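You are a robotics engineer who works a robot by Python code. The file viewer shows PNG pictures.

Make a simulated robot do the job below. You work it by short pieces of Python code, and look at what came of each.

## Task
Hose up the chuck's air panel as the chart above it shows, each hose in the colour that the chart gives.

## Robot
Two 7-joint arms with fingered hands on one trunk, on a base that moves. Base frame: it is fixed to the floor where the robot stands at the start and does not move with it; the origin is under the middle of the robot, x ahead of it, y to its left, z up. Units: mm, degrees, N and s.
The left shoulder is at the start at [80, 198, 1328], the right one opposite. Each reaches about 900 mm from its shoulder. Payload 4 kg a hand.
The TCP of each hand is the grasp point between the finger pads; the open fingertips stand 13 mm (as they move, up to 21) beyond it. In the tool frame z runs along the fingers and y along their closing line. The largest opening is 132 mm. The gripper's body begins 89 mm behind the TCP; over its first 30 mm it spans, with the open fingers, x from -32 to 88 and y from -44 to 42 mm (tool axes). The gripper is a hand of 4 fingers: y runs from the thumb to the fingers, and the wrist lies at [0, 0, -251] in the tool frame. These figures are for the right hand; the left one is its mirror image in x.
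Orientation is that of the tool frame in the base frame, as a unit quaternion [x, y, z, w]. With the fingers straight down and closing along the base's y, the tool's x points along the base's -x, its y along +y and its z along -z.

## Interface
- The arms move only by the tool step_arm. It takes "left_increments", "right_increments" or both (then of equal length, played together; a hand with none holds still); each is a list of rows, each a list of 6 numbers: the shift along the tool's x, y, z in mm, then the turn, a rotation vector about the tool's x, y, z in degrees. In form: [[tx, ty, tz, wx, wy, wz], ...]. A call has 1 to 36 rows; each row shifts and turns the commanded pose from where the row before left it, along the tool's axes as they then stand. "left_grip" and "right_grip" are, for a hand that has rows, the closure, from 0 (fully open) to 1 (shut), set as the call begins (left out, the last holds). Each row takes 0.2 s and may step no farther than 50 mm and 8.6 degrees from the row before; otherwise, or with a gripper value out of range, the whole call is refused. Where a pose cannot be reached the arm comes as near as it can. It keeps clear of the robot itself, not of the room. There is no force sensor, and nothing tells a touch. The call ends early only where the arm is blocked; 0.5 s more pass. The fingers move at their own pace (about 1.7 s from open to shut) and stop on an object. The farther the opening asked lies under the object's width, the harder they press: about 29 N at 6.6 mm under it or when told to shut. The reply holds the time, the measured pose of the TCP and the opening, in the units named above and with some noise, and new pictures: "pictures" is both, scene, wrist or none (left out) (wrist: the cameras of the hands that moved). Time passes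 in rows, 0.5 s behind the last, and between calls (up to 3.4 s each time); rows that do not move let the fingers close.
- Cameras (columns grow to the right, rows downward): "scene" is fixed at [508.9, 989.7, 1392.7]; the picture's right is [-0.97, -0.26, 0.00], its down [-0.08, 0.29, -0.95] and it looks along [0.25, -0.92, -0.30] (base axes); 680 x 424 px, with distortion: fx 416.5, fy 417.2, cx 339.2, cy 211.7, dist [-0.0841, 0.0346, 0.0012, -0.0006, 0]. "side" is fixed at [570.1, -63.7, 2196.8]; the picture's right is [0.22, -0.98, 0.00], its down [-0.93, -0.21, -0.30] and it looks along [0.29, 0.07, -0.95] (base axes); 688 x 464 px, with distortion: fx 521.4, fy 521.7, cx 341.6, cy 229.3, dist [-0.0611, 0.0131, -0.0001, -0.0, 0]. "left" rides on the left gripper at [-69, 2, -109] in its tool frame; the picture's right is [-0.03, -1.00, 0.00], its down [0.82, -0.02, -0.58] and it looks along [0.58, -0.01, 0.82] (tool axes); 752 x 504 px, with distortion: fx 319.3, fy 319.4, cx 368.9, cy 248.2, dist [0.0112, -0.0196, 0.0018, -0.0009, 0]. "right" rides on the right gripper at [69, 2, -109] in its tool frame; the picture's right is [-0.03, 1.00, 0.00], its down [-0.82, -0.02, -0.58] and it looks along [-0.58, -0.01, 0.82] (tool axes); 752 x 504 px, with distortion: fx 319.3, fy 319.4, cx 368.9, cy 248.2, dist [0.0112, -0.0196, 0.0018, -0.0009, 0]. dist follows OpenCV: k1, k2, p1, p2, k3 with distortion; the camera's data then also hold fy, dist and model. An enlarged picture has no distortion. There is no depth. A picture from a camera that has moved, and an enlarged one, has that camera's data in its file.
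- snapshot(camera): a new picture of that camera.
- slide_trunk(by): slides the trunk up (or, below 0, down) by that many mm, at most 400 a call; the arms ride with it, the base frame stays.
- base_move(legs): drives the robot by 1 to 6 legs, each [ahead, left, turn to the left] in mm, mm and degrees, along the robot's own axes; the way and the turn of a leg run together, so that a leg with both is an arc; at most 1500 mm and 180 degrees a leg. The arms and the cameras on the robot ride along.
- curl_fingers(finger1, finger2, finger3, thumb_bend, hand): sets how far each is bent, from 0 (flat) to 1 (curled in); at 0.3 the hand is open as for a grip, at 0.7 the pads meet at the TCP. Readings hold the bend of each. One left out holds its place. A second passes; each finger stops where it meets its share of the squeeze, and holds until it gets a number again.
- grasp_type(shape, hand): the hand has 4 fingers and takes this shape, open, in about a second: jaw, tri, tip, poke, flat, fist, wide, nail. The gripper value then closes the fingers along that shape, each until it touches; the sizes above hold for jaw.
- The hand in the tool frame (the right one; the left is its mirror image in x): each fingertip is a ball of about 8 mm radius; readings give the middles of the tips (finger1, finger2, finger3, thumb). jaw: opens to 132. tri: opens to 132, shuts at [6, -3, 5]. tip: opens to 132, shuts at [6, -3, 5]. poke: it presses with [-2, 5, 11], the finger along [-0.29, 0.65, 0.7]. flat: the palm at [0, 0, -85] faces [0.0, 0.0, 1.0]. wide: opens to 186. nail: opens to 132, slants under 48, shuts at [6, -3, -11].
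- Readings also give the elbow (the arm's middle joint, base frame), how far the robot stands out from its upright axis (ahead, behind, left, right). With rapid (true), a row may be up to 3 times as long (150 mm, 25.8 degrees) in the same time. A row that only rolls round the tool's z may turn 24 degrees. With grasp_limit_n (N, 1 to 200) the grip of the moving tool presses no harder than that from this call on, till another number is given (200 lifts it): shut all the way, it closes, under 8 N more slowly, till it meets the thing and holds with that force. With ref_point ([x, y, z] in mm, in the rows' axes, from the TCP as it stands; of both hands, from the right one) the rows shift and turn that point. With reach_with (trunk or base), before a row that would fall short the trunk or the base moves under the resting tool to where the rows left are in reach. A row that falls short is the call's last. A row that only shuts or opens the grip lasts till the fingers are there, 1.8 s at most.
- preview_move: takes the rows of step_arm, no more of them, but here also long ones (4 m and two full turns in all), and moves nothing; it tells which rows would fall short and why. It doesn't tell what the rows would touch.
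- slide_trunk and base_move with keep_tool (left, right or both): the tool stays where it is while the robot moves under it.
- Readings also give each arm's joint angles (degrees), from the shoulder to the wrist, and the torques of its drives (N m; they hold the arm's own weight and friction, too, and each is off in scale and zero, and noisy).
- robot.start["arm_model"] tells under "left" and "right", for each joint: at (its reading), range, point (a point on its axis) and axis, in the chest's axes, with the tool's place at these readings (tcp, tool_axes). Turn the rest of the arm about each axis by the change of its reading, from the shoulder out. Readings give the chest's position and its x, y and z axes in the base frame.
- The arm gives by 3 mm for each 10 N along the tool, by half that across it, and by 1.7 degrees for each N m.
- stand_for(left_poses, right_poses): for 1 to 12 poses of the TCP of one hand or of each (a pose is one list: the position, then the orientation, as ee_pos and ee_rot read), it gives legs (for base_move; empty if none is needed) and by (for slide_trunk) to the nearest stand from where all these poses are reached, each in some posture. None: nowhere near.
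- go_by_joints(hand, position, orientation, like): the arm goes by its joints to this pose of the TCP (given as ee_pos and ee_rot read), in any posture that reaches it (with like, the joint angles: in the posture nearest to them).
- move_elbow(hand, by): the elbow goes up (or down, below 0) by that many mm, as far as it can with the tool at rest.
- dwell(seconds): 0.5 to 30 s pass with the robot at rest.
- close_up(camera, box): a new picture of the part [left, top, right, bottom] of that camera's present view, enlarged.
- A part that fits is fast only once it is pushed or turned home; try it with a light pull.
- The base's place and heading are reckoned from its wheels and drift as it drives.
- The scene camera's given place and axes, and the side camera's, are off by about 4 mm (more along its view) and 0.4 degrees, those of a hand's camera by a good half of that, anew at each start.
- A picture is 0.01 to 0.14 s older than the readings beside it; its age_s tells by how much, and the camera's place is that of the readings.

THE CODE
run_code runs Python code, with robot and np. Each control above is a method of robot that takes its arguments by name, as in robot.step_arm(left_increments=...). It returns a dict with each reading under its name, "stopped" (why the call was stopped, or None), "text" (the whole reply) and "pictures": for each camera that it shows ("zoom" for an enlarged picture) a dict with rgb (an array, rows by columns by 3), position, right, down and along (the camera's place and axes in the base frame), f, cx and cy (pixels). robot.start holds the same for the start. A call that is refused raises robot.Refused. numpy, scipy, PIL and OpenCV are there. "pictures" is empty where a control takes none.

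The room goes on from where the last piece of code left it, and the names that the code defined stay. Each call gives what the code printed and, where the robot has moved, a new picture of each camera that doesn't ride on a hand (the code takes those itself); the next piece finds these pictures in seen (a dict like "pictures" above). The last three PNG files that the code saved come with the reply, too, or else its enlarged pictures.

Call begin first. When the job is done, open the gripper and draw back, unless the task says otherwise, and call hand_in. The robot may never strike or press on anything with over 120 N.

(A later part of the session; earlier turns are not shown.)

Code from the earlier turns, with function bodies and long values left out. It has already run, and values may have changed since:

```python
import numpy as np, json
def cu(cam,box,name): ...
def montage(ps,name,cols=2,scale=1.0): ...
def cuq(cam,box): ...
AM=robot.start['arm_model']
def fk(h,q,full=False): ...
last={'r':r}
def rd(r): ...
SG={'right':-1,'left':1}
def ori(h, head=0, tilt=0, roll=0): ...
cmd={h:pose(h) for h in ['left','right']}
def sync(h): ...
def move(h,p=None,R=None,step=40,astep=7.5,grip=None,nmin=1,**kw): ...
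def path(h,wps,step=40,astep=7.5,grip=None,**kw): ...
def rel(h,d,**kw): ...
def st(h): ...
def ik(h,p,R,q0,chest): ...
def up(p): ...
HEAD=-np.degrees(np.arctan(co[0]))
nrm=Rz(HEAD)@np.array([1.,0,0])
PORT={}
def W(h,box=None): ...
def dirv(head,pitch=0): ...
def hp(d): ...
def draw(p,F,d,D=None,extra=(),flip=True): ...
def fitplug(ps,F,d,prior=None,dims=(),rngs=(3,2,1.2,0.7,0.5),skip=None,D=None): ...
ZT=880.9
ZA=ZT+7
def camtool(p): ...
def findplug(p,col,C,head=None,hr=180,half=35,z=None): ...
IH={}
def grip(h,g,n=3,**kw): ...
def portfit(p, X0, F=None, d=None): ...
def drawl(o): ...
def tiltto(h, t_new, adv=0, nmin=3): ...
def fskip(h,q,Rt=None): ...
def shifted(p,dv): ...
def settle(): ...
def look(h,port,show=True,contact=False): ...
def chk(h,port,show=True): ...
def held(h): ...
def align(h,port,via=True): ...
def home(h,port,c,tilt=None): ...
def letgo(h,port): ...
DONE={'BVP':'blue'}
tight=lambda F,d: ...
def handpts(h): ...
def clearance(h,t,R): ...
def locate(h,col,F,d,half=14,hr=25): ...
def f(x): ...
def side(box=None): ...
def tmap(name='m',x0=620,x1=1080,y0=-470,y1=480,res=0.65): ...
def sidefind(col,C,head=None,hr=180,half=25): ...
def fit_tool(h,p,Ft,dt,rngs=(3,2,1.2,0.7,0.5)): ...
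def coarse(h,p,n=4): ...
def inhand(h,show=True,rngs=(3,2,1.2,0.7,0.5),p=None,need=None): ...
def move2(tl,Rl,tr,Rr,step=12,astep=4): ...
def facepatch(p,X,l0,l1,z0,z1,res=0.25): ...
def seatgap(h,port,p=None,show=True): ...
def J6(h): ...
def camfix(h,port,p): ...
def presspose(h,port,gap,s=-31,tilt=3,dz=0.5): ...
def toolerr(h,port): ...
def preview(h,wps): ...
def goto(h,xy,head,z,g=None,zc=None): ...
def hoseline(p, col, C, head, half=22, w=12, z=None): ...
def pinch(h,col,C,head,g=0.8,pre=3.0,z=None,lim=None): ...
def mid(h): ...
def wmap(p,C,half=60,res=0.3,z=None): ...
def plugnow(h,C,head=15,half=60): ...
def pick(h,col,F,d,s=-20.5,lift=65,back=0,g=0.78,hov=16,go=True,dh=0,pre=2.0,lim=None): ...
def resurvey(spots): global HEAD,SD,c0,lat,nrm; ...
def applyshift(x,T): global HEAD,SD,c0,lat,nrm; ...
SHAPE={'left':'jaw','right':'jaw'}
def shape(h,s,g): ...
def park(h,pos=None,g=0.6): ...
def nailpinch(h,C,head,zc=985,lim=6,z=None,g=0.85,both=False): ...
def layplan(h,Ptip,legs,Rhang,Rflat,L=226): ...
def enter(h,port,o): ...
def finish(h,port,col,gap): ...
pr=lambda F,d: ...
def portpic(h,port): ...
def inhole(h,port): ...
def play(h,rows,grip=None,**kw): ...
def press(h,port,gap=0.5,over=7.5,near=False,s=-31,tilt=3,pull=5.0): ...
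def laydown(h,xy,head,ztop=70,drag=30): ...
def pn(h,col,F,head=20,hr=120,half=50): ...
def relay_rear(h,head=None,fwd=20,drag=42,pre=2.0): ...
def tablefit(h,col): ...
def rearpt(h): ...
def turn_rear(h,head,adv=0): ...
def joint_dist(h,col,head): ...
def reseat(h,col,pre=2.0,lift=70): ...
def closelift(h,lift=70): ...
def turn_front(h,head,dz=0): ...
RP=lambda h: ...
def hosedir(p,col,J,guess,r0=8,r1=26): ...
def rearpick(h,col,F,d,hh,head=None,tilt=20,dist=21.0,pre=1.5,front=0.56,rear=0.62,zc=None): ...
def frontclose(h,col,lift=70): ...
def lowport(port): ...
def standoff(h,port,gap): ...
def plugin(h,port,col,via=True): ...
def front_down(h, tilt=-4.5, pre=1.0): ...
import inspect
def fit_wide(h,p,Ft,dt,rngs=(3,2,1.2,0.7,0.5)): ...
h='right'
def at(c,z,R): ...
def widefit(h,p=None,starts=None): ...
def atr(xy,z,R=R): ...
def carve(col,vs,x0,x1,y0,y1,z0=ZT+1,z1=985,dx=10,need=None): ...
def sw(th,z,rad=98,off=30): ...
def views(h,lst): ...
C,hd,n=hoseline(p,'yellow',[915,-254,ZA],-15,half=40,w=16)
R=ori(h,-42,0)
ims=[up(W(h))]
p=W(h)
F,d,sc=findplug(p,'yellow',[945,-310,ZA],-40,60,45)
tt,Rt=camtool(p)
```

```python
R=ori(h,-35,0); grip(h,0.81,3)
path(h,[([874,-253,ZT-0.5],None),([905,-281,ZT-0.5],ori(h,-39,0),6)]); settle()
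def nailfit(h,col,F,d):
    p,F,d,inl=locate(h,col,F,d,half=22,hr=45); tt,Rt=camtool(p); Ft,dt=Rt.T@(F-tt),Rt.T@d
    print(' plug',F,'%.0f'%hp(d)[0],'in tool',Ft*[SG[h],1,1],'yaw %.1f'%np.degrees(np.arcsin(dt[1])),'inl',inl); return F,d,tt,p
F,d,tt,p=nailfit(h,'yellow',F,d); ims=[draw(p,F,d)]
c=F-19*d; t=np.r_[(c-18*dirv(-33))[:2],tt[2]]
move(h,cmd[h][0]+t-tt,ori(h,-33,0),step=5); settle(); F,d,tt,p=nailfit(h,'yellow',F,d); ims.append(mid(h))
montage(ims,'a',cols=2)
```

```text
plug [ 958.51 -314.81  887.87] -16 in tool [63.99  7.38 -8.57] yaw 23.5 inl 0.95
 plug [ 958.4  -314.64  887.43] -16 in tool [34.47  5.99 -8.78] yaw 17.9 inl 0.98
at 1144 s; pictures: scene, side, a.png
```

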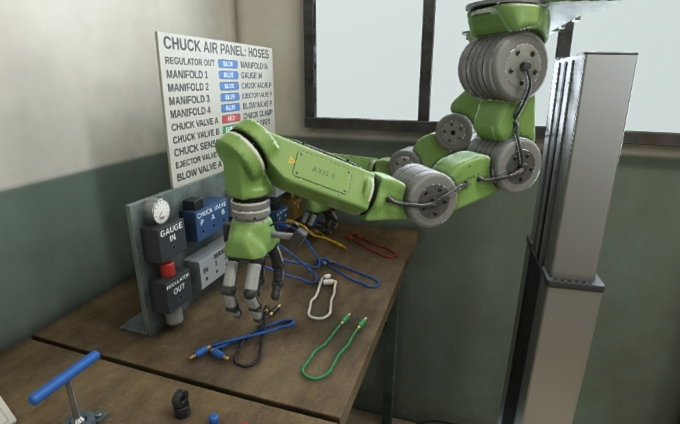

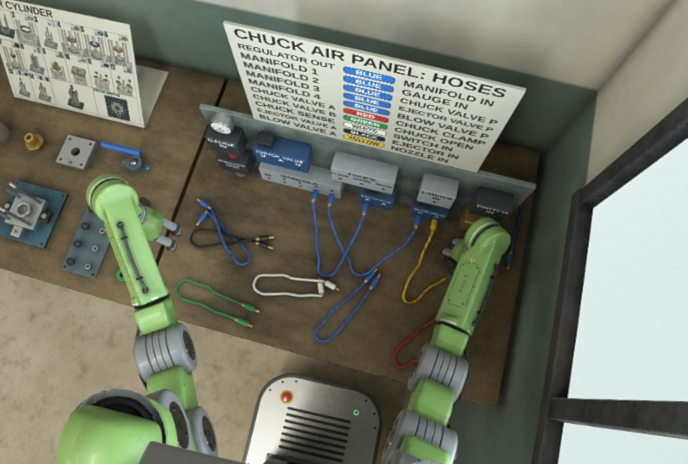

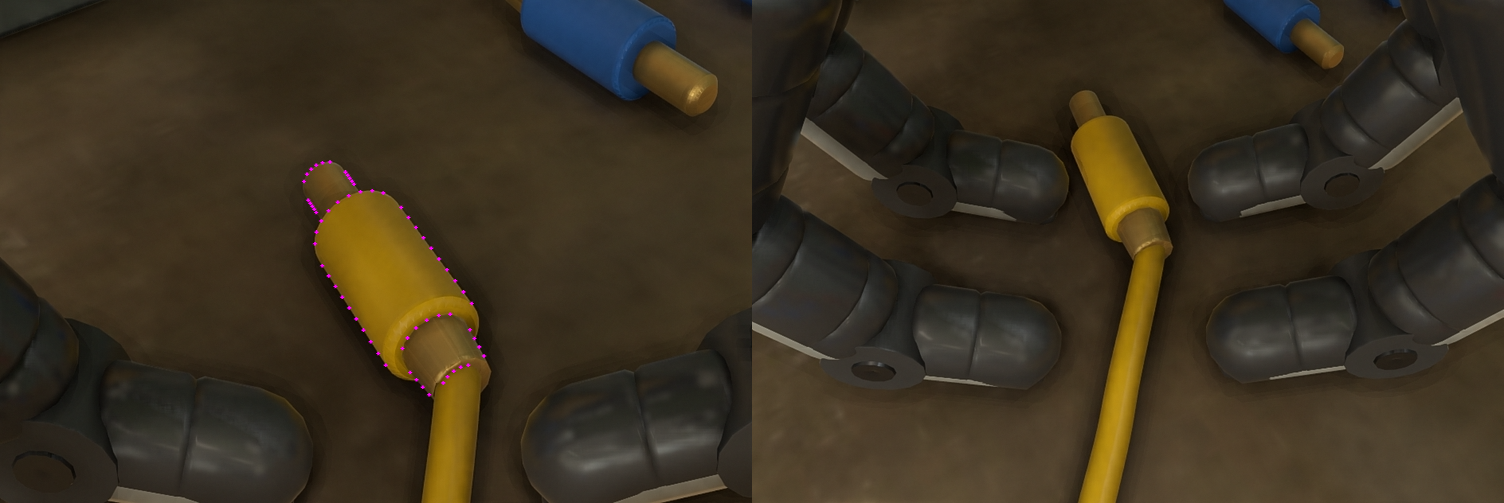

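```python
ZP={'jaw':9,'nail':-8}
def fit_tool(h,p,Ft,dt,rngs=(3,2,1.2,0.7,0.5)):
    tt,Rt=camtool(p); z0=ZP[SHAPE[h]]
    def pr(F,d):
        a,b=Rt.T@(F-tt),Rt.T@d; m=a-20*b
        return [(m[0]*SG[h]-19)/5,(m[1]-0.5)/3,(m[2]-z0)/3,b[1]/0.2,b[2]/0.2]
    F,d,info=fitplug([p],tt+Rt@Ft,Rt@dt,pr,skip=fskip(h,None),rngs=rngs)
    return Rt.T@(F-tt),Rt.T@d,F,d,info['inl']
src=inspect.getsource(coarse).replace("np.array([SG[h]*18.5,0.5,9])","np.array([SG[h]*18.5,0.5,ZP[SHAPE[h]]])").replace("(-8,-4,0,4,8)","(-16,-8,-4,0,4,8,16)").replace("(-8,0,8,16)","(-16,-8,0,8,16)"); exec(src)
def handpic(h):
    dv=0 if SHAPE[h]=='jaw' else 22
    return W(h,[369-110,248-47+dv,369+110,248+100+dv])
c=F-20*d; t=np.r_[(c-18*dirv(-28))[:2],ZT-3.3]
path(h,[(cmd[h][0]+np.r_[(t-tt)[:2],0],ori(h,-28,0),3),(cmd[h][0]+t-tt,None,2)])
grip(h,1.0,8,grasp_limit_n=8); IH[h]=(np.array([SG[h]*38.,2,-8]),np.array([SG[h],0.1,0.])); p,F,d,inl=inhand(h); ims=[draw(p,F,d)]; print(last['r'][h+'_fingertips'])
p0=cmd[h][0]; path(h,[(p0+[0,0,12],None,4),(p0+[-10,0,40],None,8)]); p,F,d,inl=inhand(h); ims.append(draw(p,F,d))
rd(robot.dwell(seconds=4)); p,F,d,inl=inhand(h); ims.append(draw(p,F,d)); print(last['r'][h+'_fingertips'])
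montage(ims,'a',cols=2)
```

```text
in tool [ 38.14   1.14 -10.44] yaw,pitch [3.48 2.  ] inl 0.81
[[18.2, 8.2, -9.8], [-17.9, 11.5, -11.8], [-17.6, -11.9, -11.2], [18.8, -9.7, -9.7]]
 in tool [ 38.31   1.12 -10.15] yaw,pitch [3.43 1.74] inl 0.77
 in tool [ 38.17   1.13 -10.28] yaw,pitch [3.45 1.62] inl 0.77
[[18.2, 8.2, -9.8], [-17.9, 11.5, -11.8], [-17.6, -11.9, -11.2], [18.8, -9.7, -9.7]]
at 1154 s; pictures: scene, side, a.png
```

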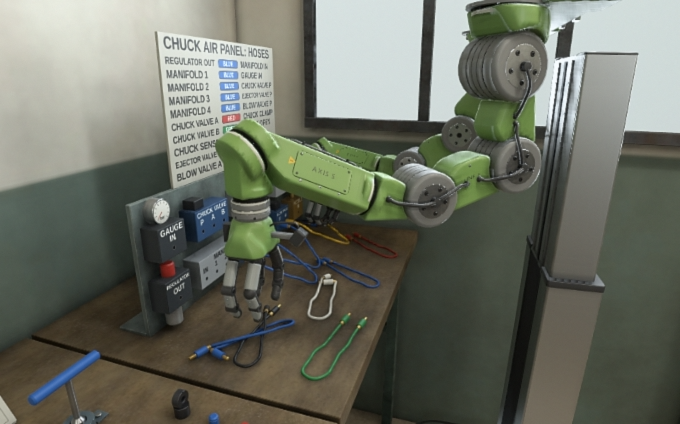

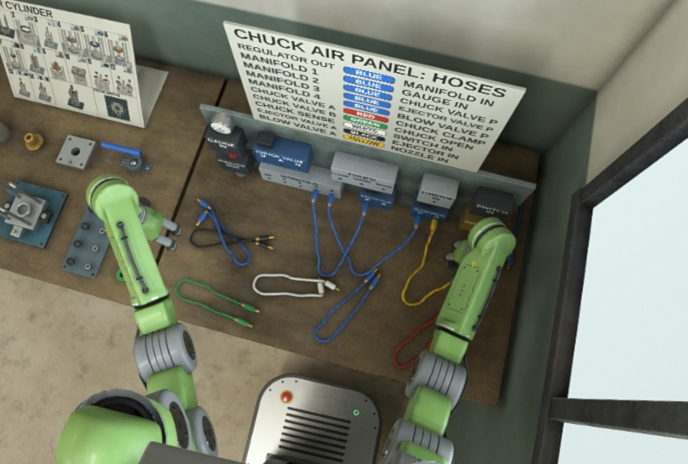

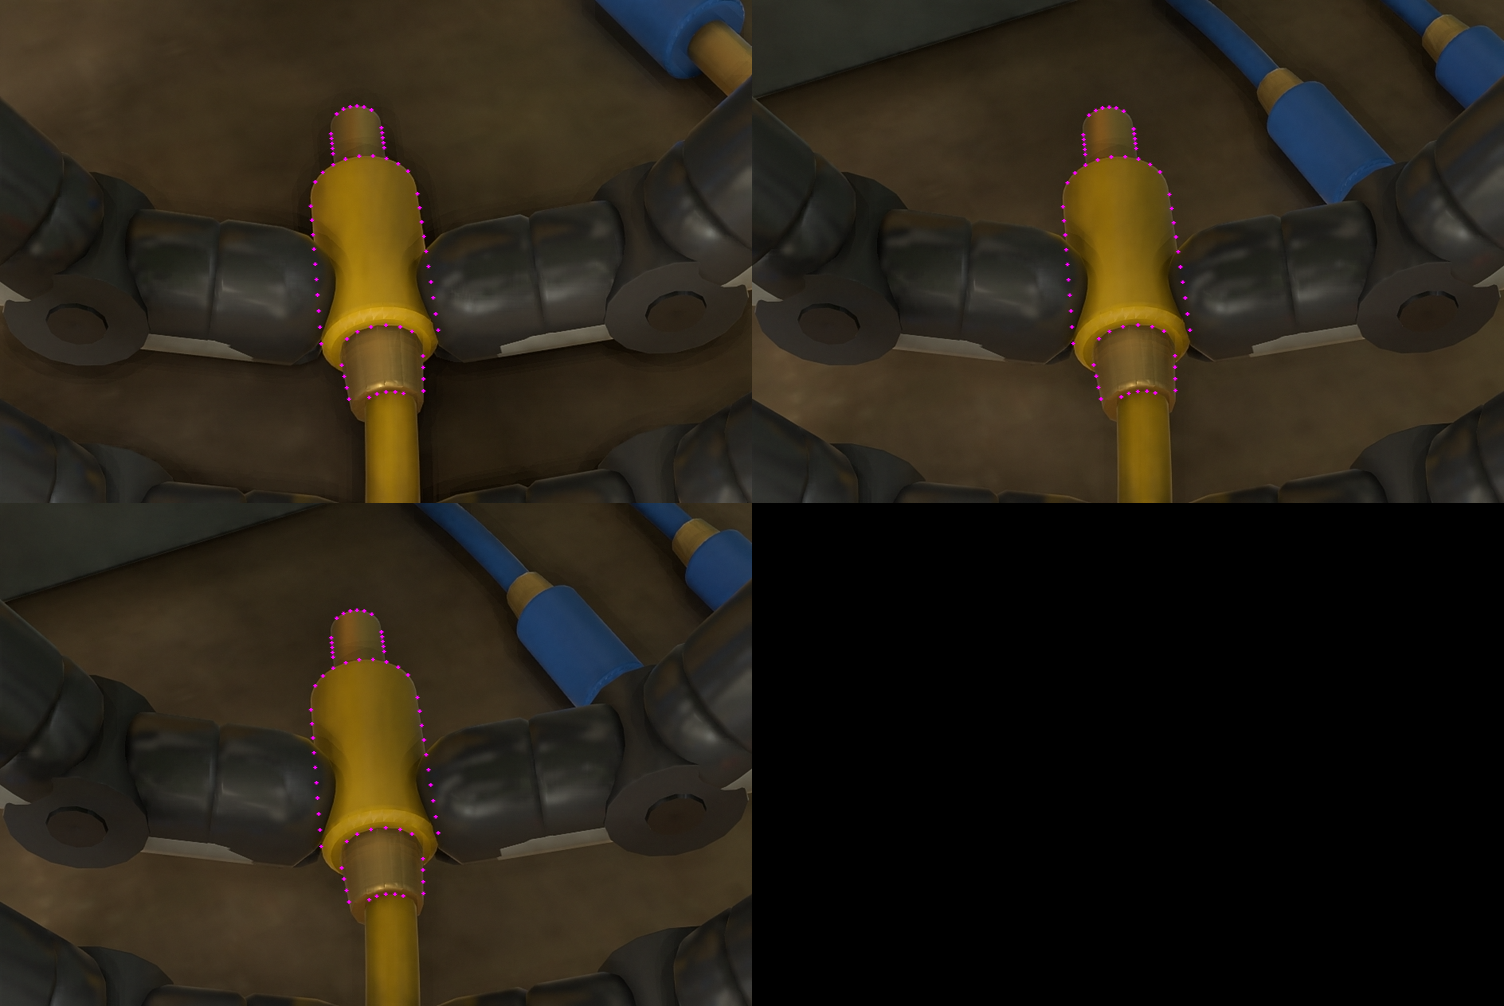

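```python
def FP(h): return np.array([18.*SG[h],0,5. if SHAPE[h]=='jaw' else -10.])
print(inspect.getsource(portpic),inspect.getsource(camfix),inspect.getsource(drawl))
o=align(h,'NOZ'); montage([drawl(o),up(W(h))],'a',cols=2); cu('scene',[270,170,370,240],'b')
```

```text
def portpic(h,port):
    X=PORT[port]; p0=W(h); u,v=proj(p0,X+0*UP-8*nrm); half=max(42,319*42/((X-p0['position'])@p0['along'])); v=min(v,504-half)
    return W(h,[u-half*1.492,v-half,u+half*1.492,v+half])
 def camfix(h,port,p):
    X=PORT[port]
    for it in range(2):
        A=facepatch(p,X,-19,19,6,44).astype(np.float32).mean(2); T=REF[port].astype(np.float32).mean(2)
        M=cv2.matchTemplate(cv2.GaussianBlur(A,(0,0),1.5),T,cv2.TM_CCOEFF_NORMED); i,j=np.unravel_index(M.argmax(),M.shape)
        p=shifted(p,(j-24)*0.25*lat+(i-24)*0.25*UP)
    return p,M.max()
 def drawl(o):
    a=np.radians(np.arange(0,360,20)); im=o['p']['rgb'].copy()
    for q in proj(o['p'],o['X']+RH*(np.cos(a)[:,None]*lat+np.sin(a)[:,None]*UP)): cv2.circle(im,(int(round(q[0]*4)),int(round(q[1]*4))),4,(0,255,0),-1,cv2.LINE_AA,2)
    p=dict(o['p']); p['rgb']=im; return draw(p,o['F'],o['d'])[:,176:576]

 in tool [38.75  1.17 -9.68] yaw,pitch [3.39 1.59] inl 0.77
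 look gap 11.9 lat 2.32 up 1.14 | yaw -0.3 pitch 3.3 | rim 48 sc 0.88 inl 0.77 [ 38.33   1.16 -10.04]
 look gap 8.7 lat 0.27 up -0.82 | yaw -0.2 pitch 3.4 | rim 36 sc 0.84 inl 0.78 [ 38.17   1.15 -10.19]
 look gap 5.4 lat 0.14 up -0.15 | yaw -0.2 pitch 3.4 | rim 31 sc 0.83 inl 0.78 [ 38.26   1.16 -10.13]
at 1159 s; pictures: scene, side, a.png, b.png
```

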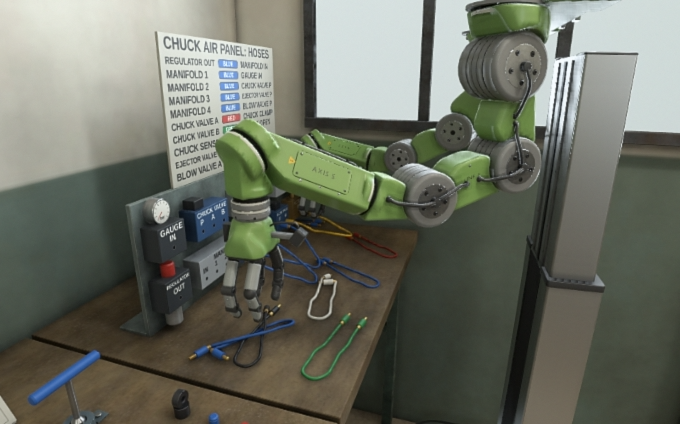

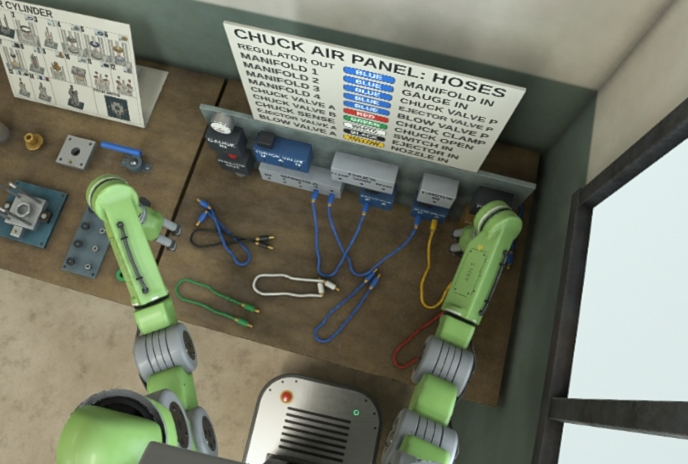

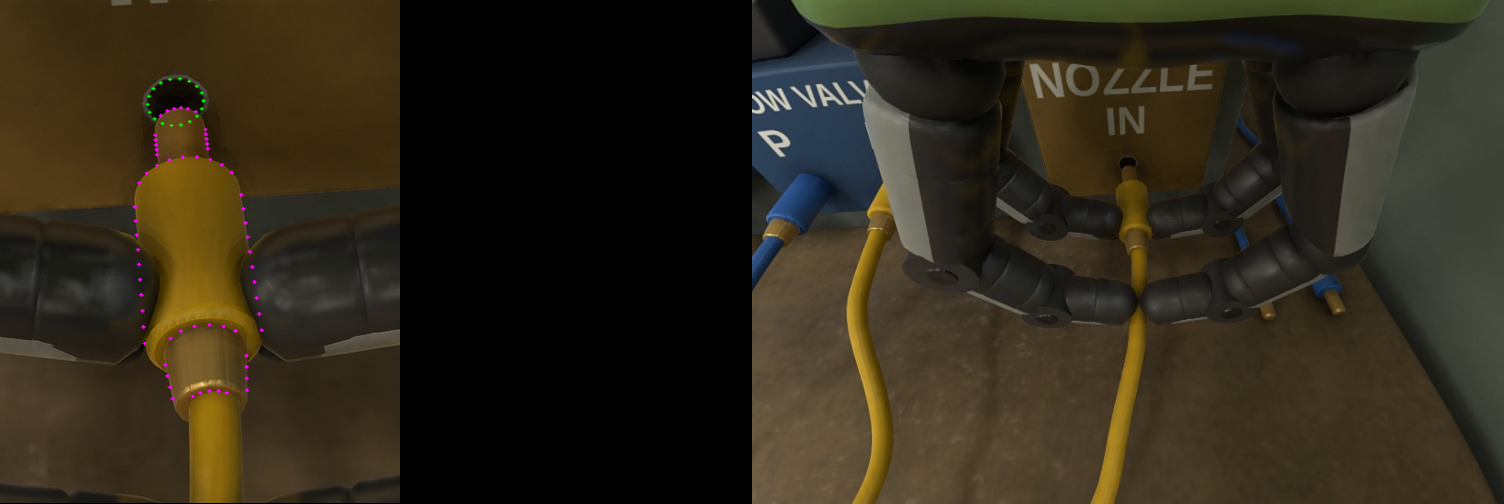

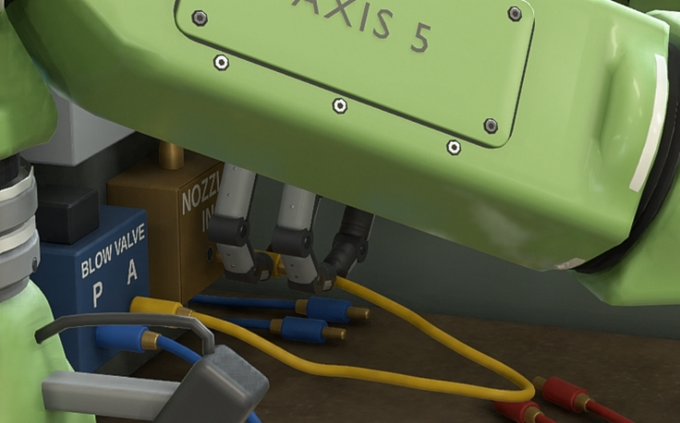

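```python
def plugin2(h,port,col,o):
    ok,c,ims=enter(h,port,o)
    if not ok: montage(ims,'a',cols=4,scale=0.7); raise RuntimeError('did not enter')
    t0=hp(cmd[h][1]@np.array([SG[h],0,0]))[1]; low=lowport(port) or port=='GAUGE'
    t1=np.clip(4.5,t0,t0+(2.5 if SHAPE[h]=='jaw' else 1.0)) if low else t0
    gmin=max(1.0,47.5-abs(IH[h][0][0])-(104+IH[h][0][2])*np.sin(np.radians(t1))) if low else 1.0
    tiltto(h,t1,max(0,c['gap']-c['give']-gmin),nmin=5); settle(); c=chk(h,port)
    rel(h,-max(0,c['give']-0.5)*nrm,nmin=2); grip(h,0.81,4,grasp_limit_n=200)
    o=inhole(h,port); gap=o['gap']; print(' gap at regrip %.1f'%gap,o['inl'],o['m'])
    return gap,ims+[draw(o['p'],o['F'],o['d'])[:,176:576]]
def plugin(h,port,col,via=True):
    o=align(h,port,via); gap,ims=plugin2(h,port,col,o)
    if gap>9.5: montage(ims+[mid(h)],'a',cols=4,scale=0.7); raise RuntimeError('not far enough in')
    return ims+[finish(h,port,col,gap)]
gap,ims=plugin2(h,'NOZ','yellow',o); montage(ims,'a',cols=4)
```

```text
chk gap 8.5 (10.3) lat -0.6 up 1.6 | pitch 5.0 give 2.1 J6 -0.86 inl 0.55
 chk gap 6.7 (8.9) lat -0.7 up 1.6 | pitch 3.1 give 1.8 J6 -1.03 inl 0.52
 gap at regrip 6.3 0.73 0.9848811
at 1165 s; pictures: scene, side, a.png
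```

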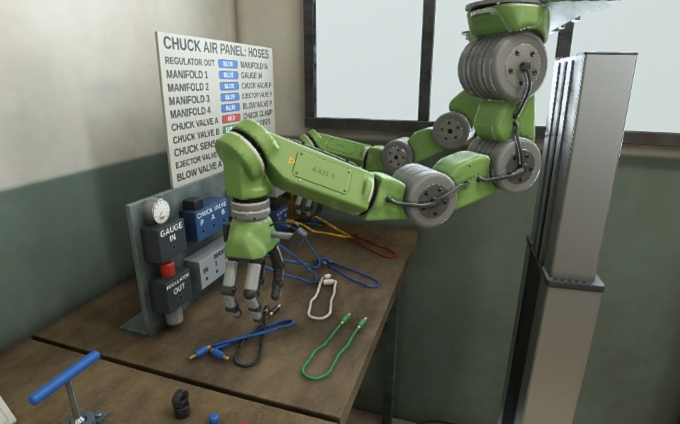

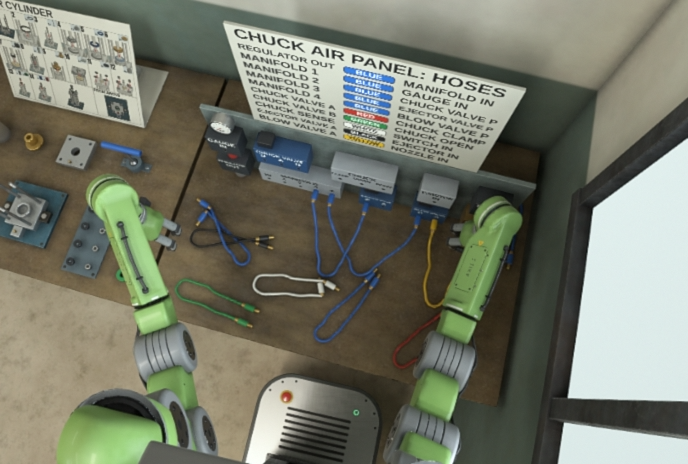

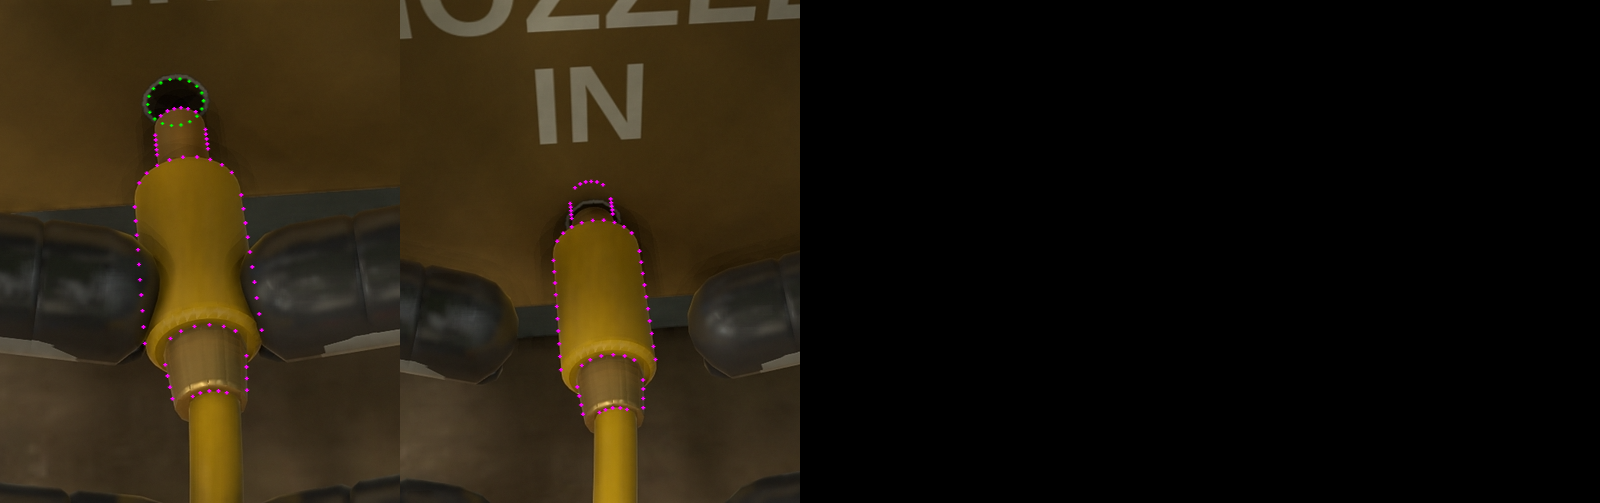

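```python
im=finish(h,'NOZ','yellow',gap); montage([im],'a',cols=1); print(DONE)
```

```text
jam
 press J6 -0.03 [-0.28, -1.87, -2.87, 0.4] gaps [6.32 5.72 4.98 7.59] give 8.4 lev 2.2
 NOZ seat gap 7.17 lat -0.14 | match 0.97 inl 0.75
 press J6 -0.14 [-0.54, -2.22, -3.05, -3.89, 0.45] gaps [ 7.07  3.42 -1.07 -0.97 -0.97] give 8.9 lev 1.9
 NOZ seat gap -0.68 lat 0.02 | match 0.95 inl 0.73
{'BVP': 'blue', 'M4': 'blue', 'EVP': 'blue', 'M3': ('blue', 0.37), 'BVA': ('yellow', -0.49), 'NOZ': ('yellow', -0.68)}
at 1196 s; pictures: scene, side, a.png
```

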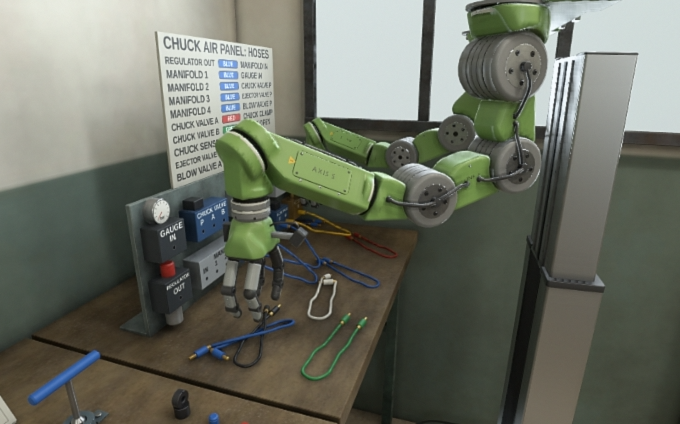

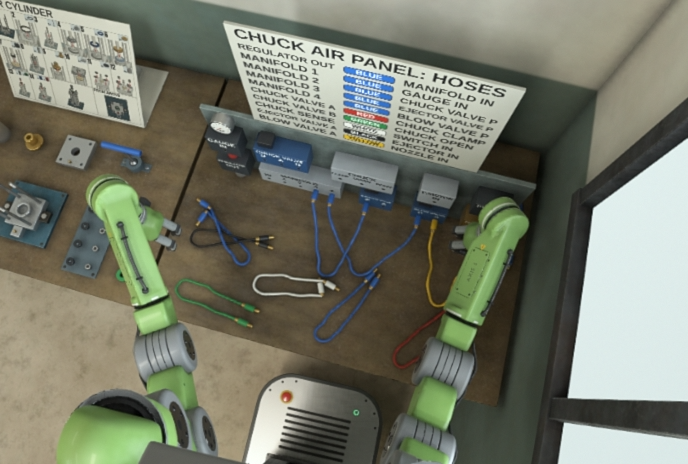

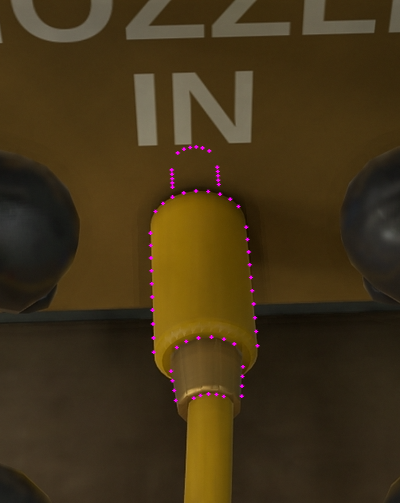

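```python
path('right',[(cmd['right'][0]-60*nrm+[0,0,20],None,20),([800,-340,1040],ori('right',0,0))]); shape('right','jaw',0.6)
st('left'); move('left',[800,520,1040],ori('left',0,0),step=20)
tmap('m',y1=520)
```

```text
left pos [ 800.6  430.3 1043.8] err [0.6 0.3 3.8] rot err [ 0.    0.   -0.23] w 52.5 q [32.0, -6.3, 63.5, 56.7, 62.2, -150.5, -60.1] elbow [549.5, 273.0, 1205.3]
at 1205 s; pictures: scene, side, m.png
```

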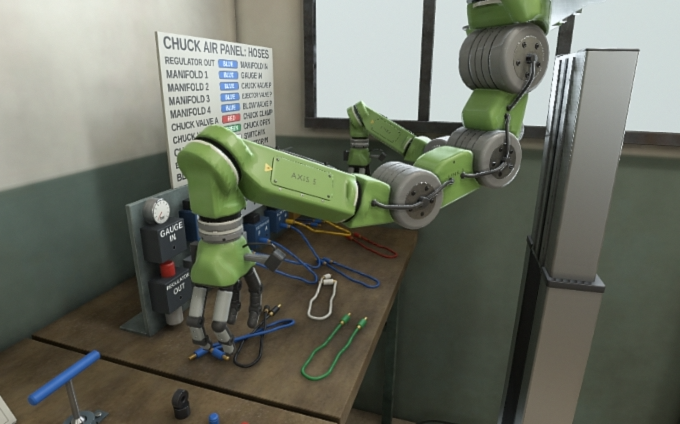

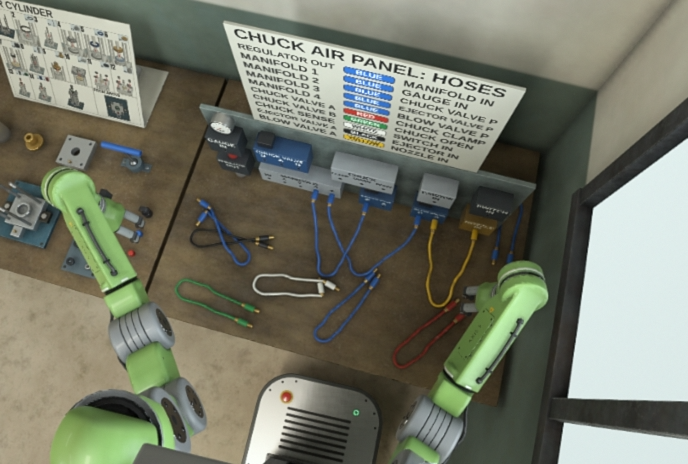

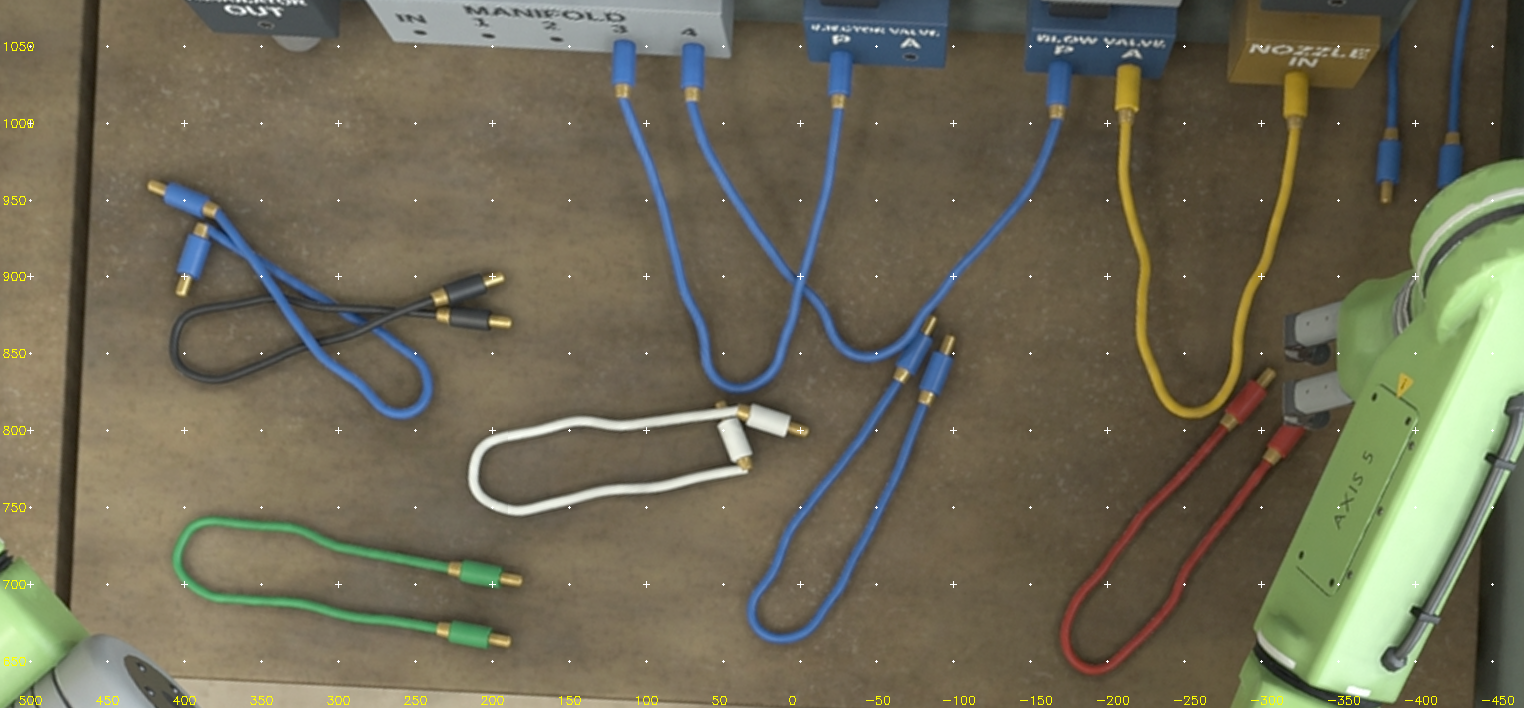

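```python
for hh in ('left','right'): print(hh,np.array(AM[hh]['range']).tolist())
ch=np.array(last['r']['chest position'],float)
a,B,pts=fk('left',np.array(last['r']['left_joint angles']),True); print(np.round(np.array(pts)+ch), a+ch)
def reach(h,p,R,chest,q0=None):
    best=None
    for q in ([np.array(last['r'][h+'_joint angles'])] if q0 is None else [q0])+[np.array([10,30,20,50,140,120,60.])*([1,1,1,1,1,1,1] if h=='right' else [1,1,1,1,0.3,-1,-1])]:
        q,e=ik(h,np.array(p,float),R,q,chest)
        if best is None or e<best[1]: best=(q,e)
        if e<1: break
    return best
for dz in (0,-120):
  for h,port,roll in [('right','M1',0),('right','M1',22),('right','MIN',0),('right','M2',0),('right','CLAMP',0),('left','EVA',0),('left','EVA',22),('left','SENSE',0),('left','EJ',0)]:
    R=ori(h,HEAD,3,roll); p=PORT[port]-R@np.array([SG[h]*40,0,-10]); q,e=reach(h,p,R,ch+[0,0,dz]); print(dz,h,port,roll,np.round(q),round(e,1),'wrist y %.0f'%(p-251*R[:,2])[1])
```

```text
left [[-107.0, 107.0], [-66.0, 124.0], [-26.0, 95.0], [2.0, 147.0], [-164.0, 164.0], [-164.0, 164.0], [-172.0, 172.0]]
right [[-107.0, 107.0], [-66.0, 124.0], [-26.0, 95.0], [2.0, 147.0], [-164.0, 164.0], [-164.0, 164.0], [-172.0, 172.0]]
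[[ 431.  198. 1534.]
 [ 431.  198. 1434.]
 [ 453.  216. 1268.]
 [ 577.  324. 1217.]
 [ 655.  392. 1219.]
 [ 801.  518. 1295.]
 [ 802.  518. 1225.]] [ 802.08  518.37 1043.21]
0 right M1 0 [-35.  69. -12.  19. 157.  76. 107.] 43.2 wrist y 191
0 right M1 22 [-33.  58. -12.  40. 164.  81. 103.] 39.8 wrist y 102
0 right MIN 0 [-38.  69. -12.  19. 158.  72. 111.] 60.4 wrist y 233
0 right M2 0 [-32.  69. -12.  19. 156.  80. 103.] 27.3 wrist y 149
0 right CLAMP 0 [-24.  44.  22.  36. 135. 124.  73.] 0.0 wrist y 43
0 left EVA 0 [-27.  57.   0.  22.  26. -92. -39.] 0.0 wrist y -69
0 left EVA 22 [-34.  68. -12.  19.   8. -93. -28.] 26.0 wrist y -158
0 left SENSE 0 [ -26.   44.   27.   29.   40. -120.  -26.] 0.0 wrist y -61
0 left EJ 0 [-36.  79. -12.  19.  28. -97. -27.] 9.7 wrist y -181
-120 right M1 0 [-35.  79. -12.  19. 150.  95. 100.] 21.6 wrist y 191
-120 right M1 22 [-29.  65. -12.  46. 164. 101.  92.] 6.4 wrist y 102
-120 right MIN 0 [-38.  79. -12.  19. 152.  90. 104.] 38.5 wrist y 233
-120 right M2 0 [-32.  79. -12.  19. 148.  99.  95.] 5.8 wrist y 149
-120 right CLAMP 0 [-24.  50.  29.  37. 117. 149.  55.] 0.0 wrist y 43
-120 left EVA 0 [ -27.   45.   26.   28.   40. -120.  -25.] 0.0 wrist y -69
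-120 left EVA 22 [ -34.   78.  -12.   19.   17. -113.  -22.] 3.6 wrist y -158
-120 left SENSE 0 [ -26.   49.   40.   22.   51. -138.  -15.] 0.0 wrist y -61
-120 left EJ 0 [ -36.   89.  -12.   19.   36. -114.  -19.] 2.3 wrist y -181
at 1205 s; pictures: none, as the robot has not moved
```

```python
h='left'; sync(h); move(h,[835,405,985],ori(h,5,0),step=25); shape(h,'nail',0.3); settle(); p=W(h)
montage([wmap(p,[880,340,ZA],half=130,res=0.4),up(p)],'a',cols=2)
```

```text
at 1211 s; pictures: scene, side, a.png
```

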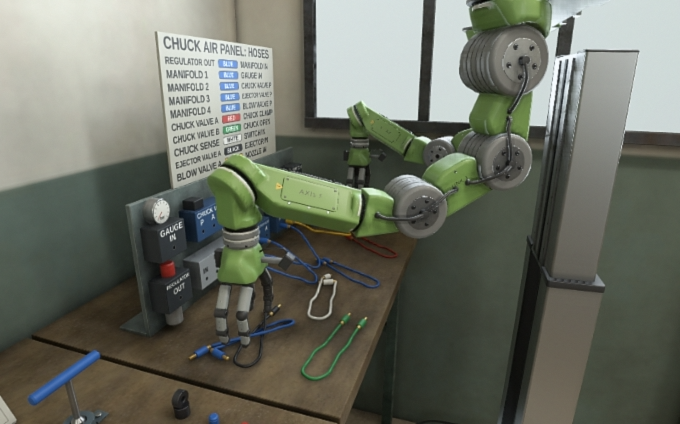

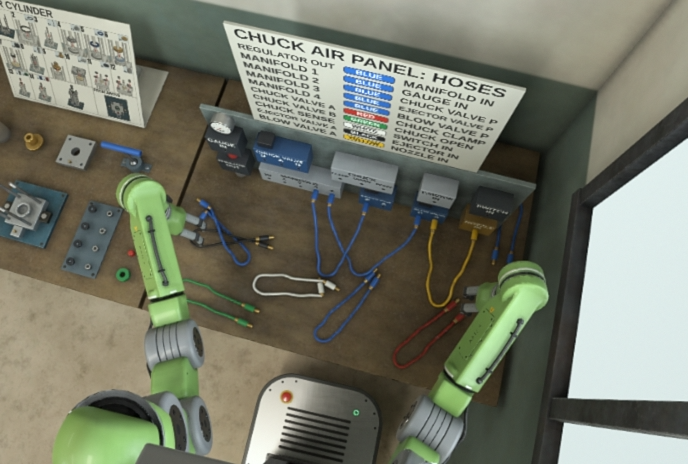

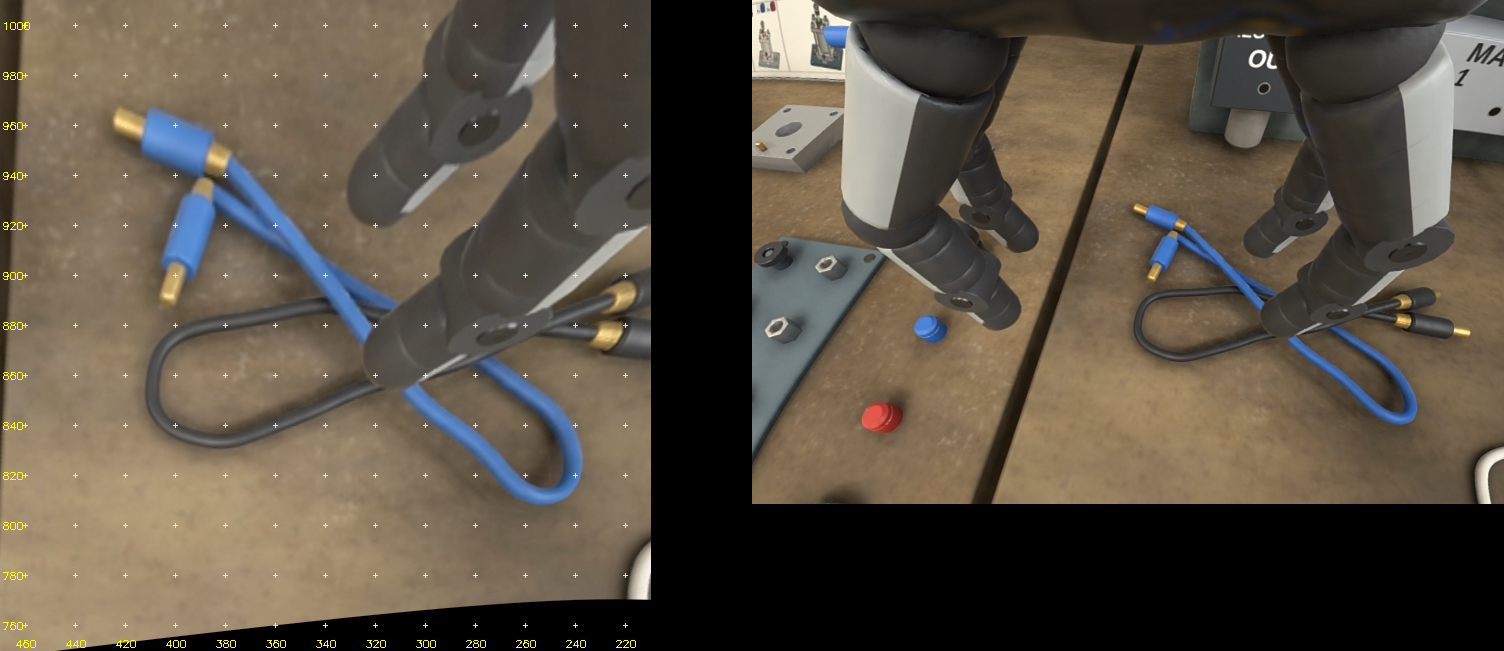

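```python
ims=nailpinch(h,[853,408],2,zc=960,lim=8)
p0=cmd[h][0]; path(h,[([830,440,ZT+60],None,10),([825,462,ZT+110],None,10),([820,470,ZT+175],None,10)]); settle()
ims.append(up(W(h))); ims.append(cuq('scene',[150,230,330,400])['rgb']); montage(ims,'a',cols=2)
```

```text
pinch gaps front 15.8 rear 10.4
at 1225 s; pictures: scene, side, a.png
```

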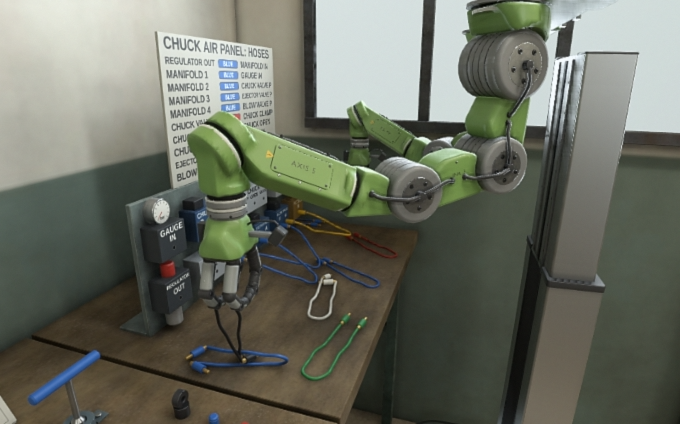

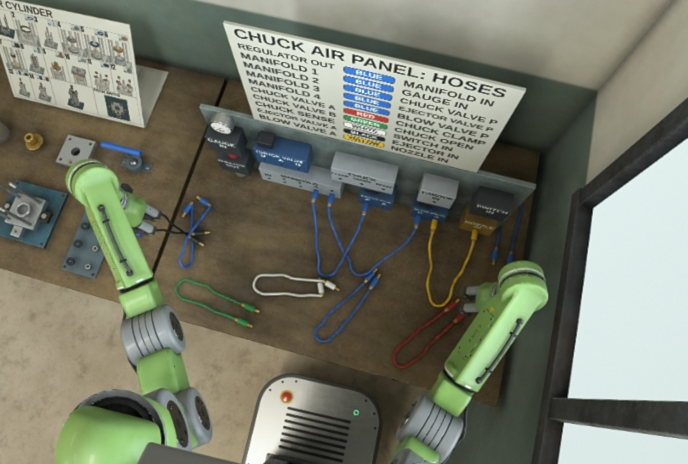

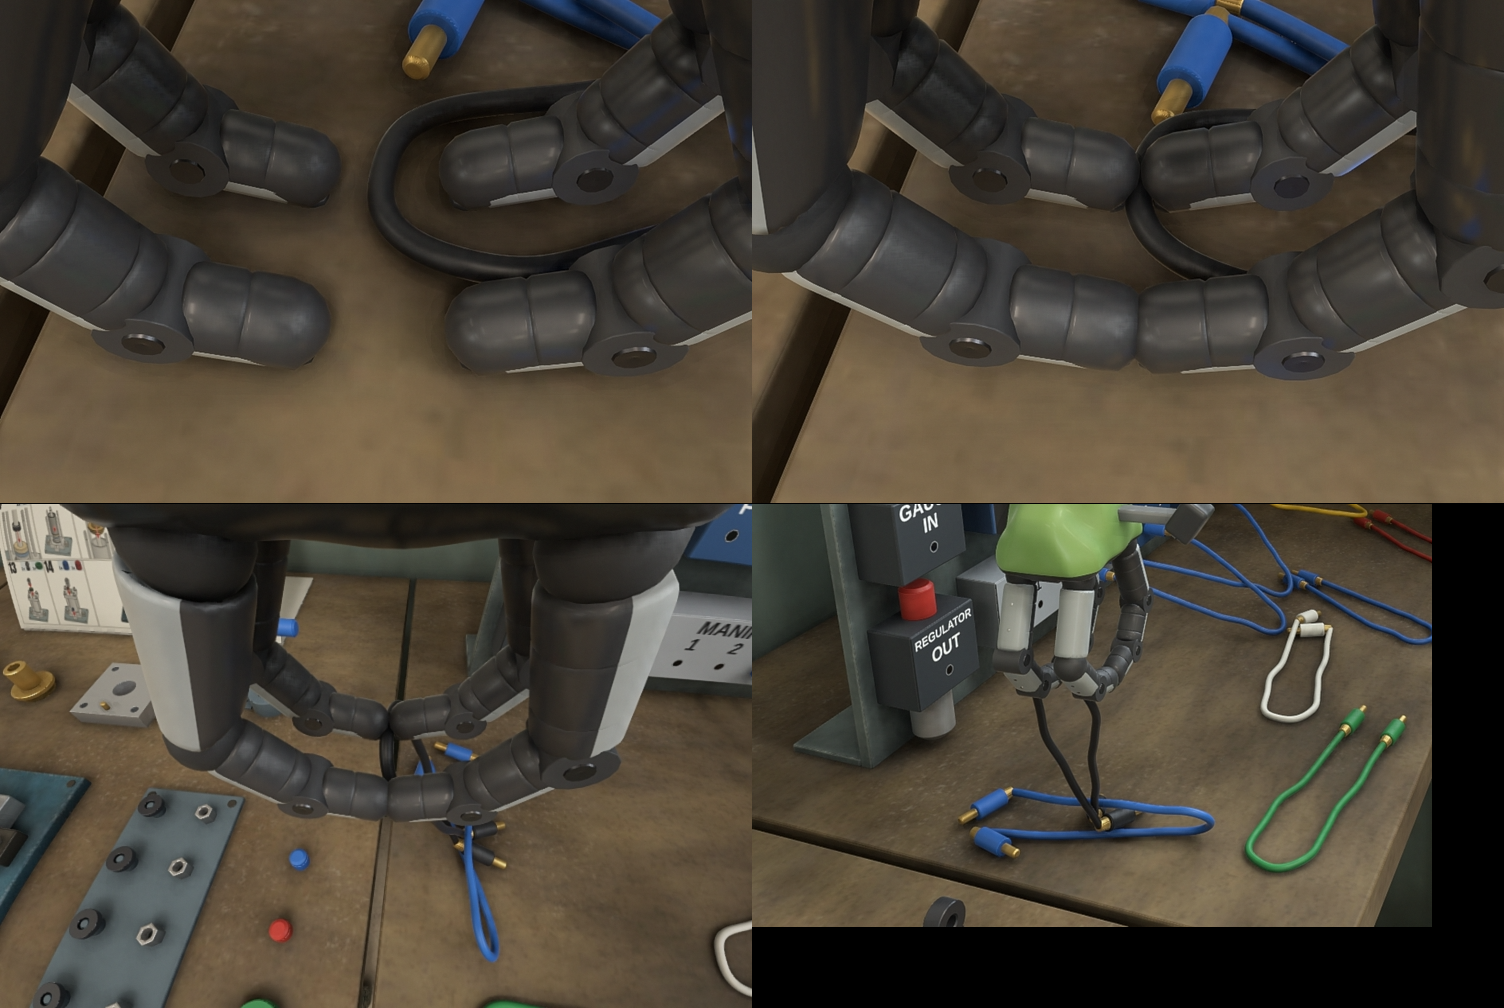

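```python
path(h,[([850,440,ZT+185],ori(h,0,15),10),([872,425,ZT+225],ori(h,0,35),8),([878,415,ZT+275],ori(h,0,42),8)],astep=5); settle()
montage([up(W(h)),cuq('scene',[130,200,330,400])['rgb']],'a',cols=2); st(h)
```

```text
left pos [ 876.6  417.  1152.9] err [-1.4  2.  -3. ] rot err [ 0.28 -0.09  0.23] w 0.0 q [38.1, -15.8, 60.7, 86.1, 63.4, -116.7, -79.0] elbow [507.0, 258.4, 1169.2]
at 1230 s; pictures: scene, side, a.png
```

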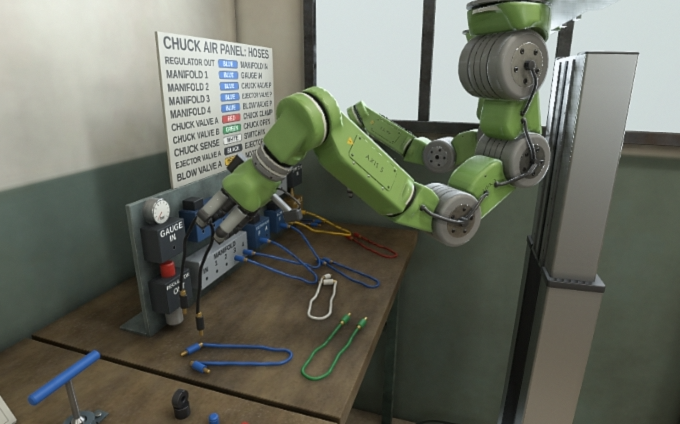

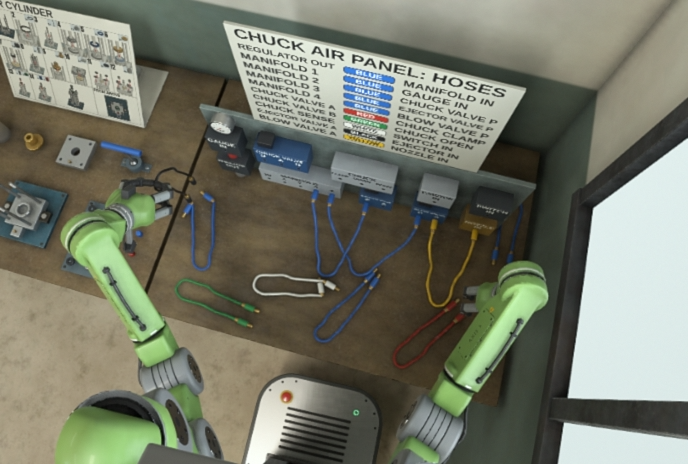

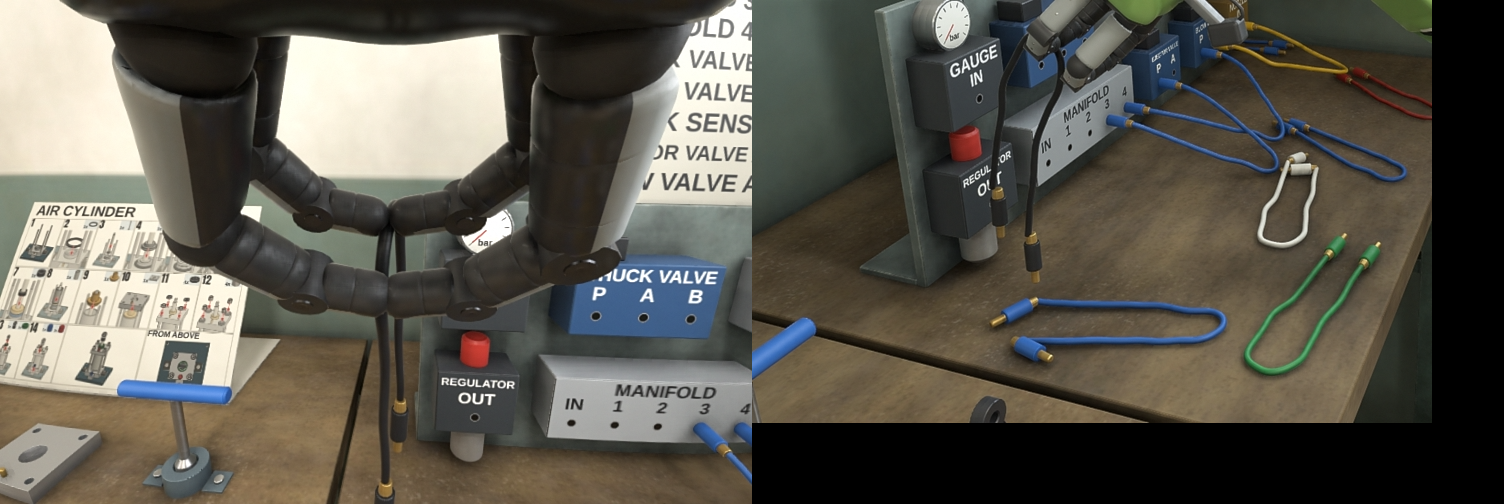

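```python
wp=layplan(h,[890,118],-90,cmd[h][1],ori(h,0,0))
for w in wp: print(np.round(w[0]),end=' ')
path(h,[(np.r_[wp[0][0][:2],cmd[h][0][2]],None,20)]); rd(robot.dwell(seconds=1.0))
path(h,[w+(10,) for w in wp],astep=5); p0=cmd[h][0]
move(h,np.r_[p0[:2],ZT+0.5],step=4); grip(h,0.85,4); grip(h,0.74,4,grasp_limit_n=200); rel(h,[0,0,50],step=8)
move(h,[800,480,1010],ori(h,0,0),step=25); tmap('m',y0=-100,y1=500,res=0.6)
```

```text
[ 883.  118. 1112.] [ 881.  126. 1086.] [ 878.  163. 1068.] [ 876.  218. 1042.] [874. 278. 993.] [872. 318. 941.] [872. 341. 893.]
at 1256 s; pictures: scene, side, m.png
```

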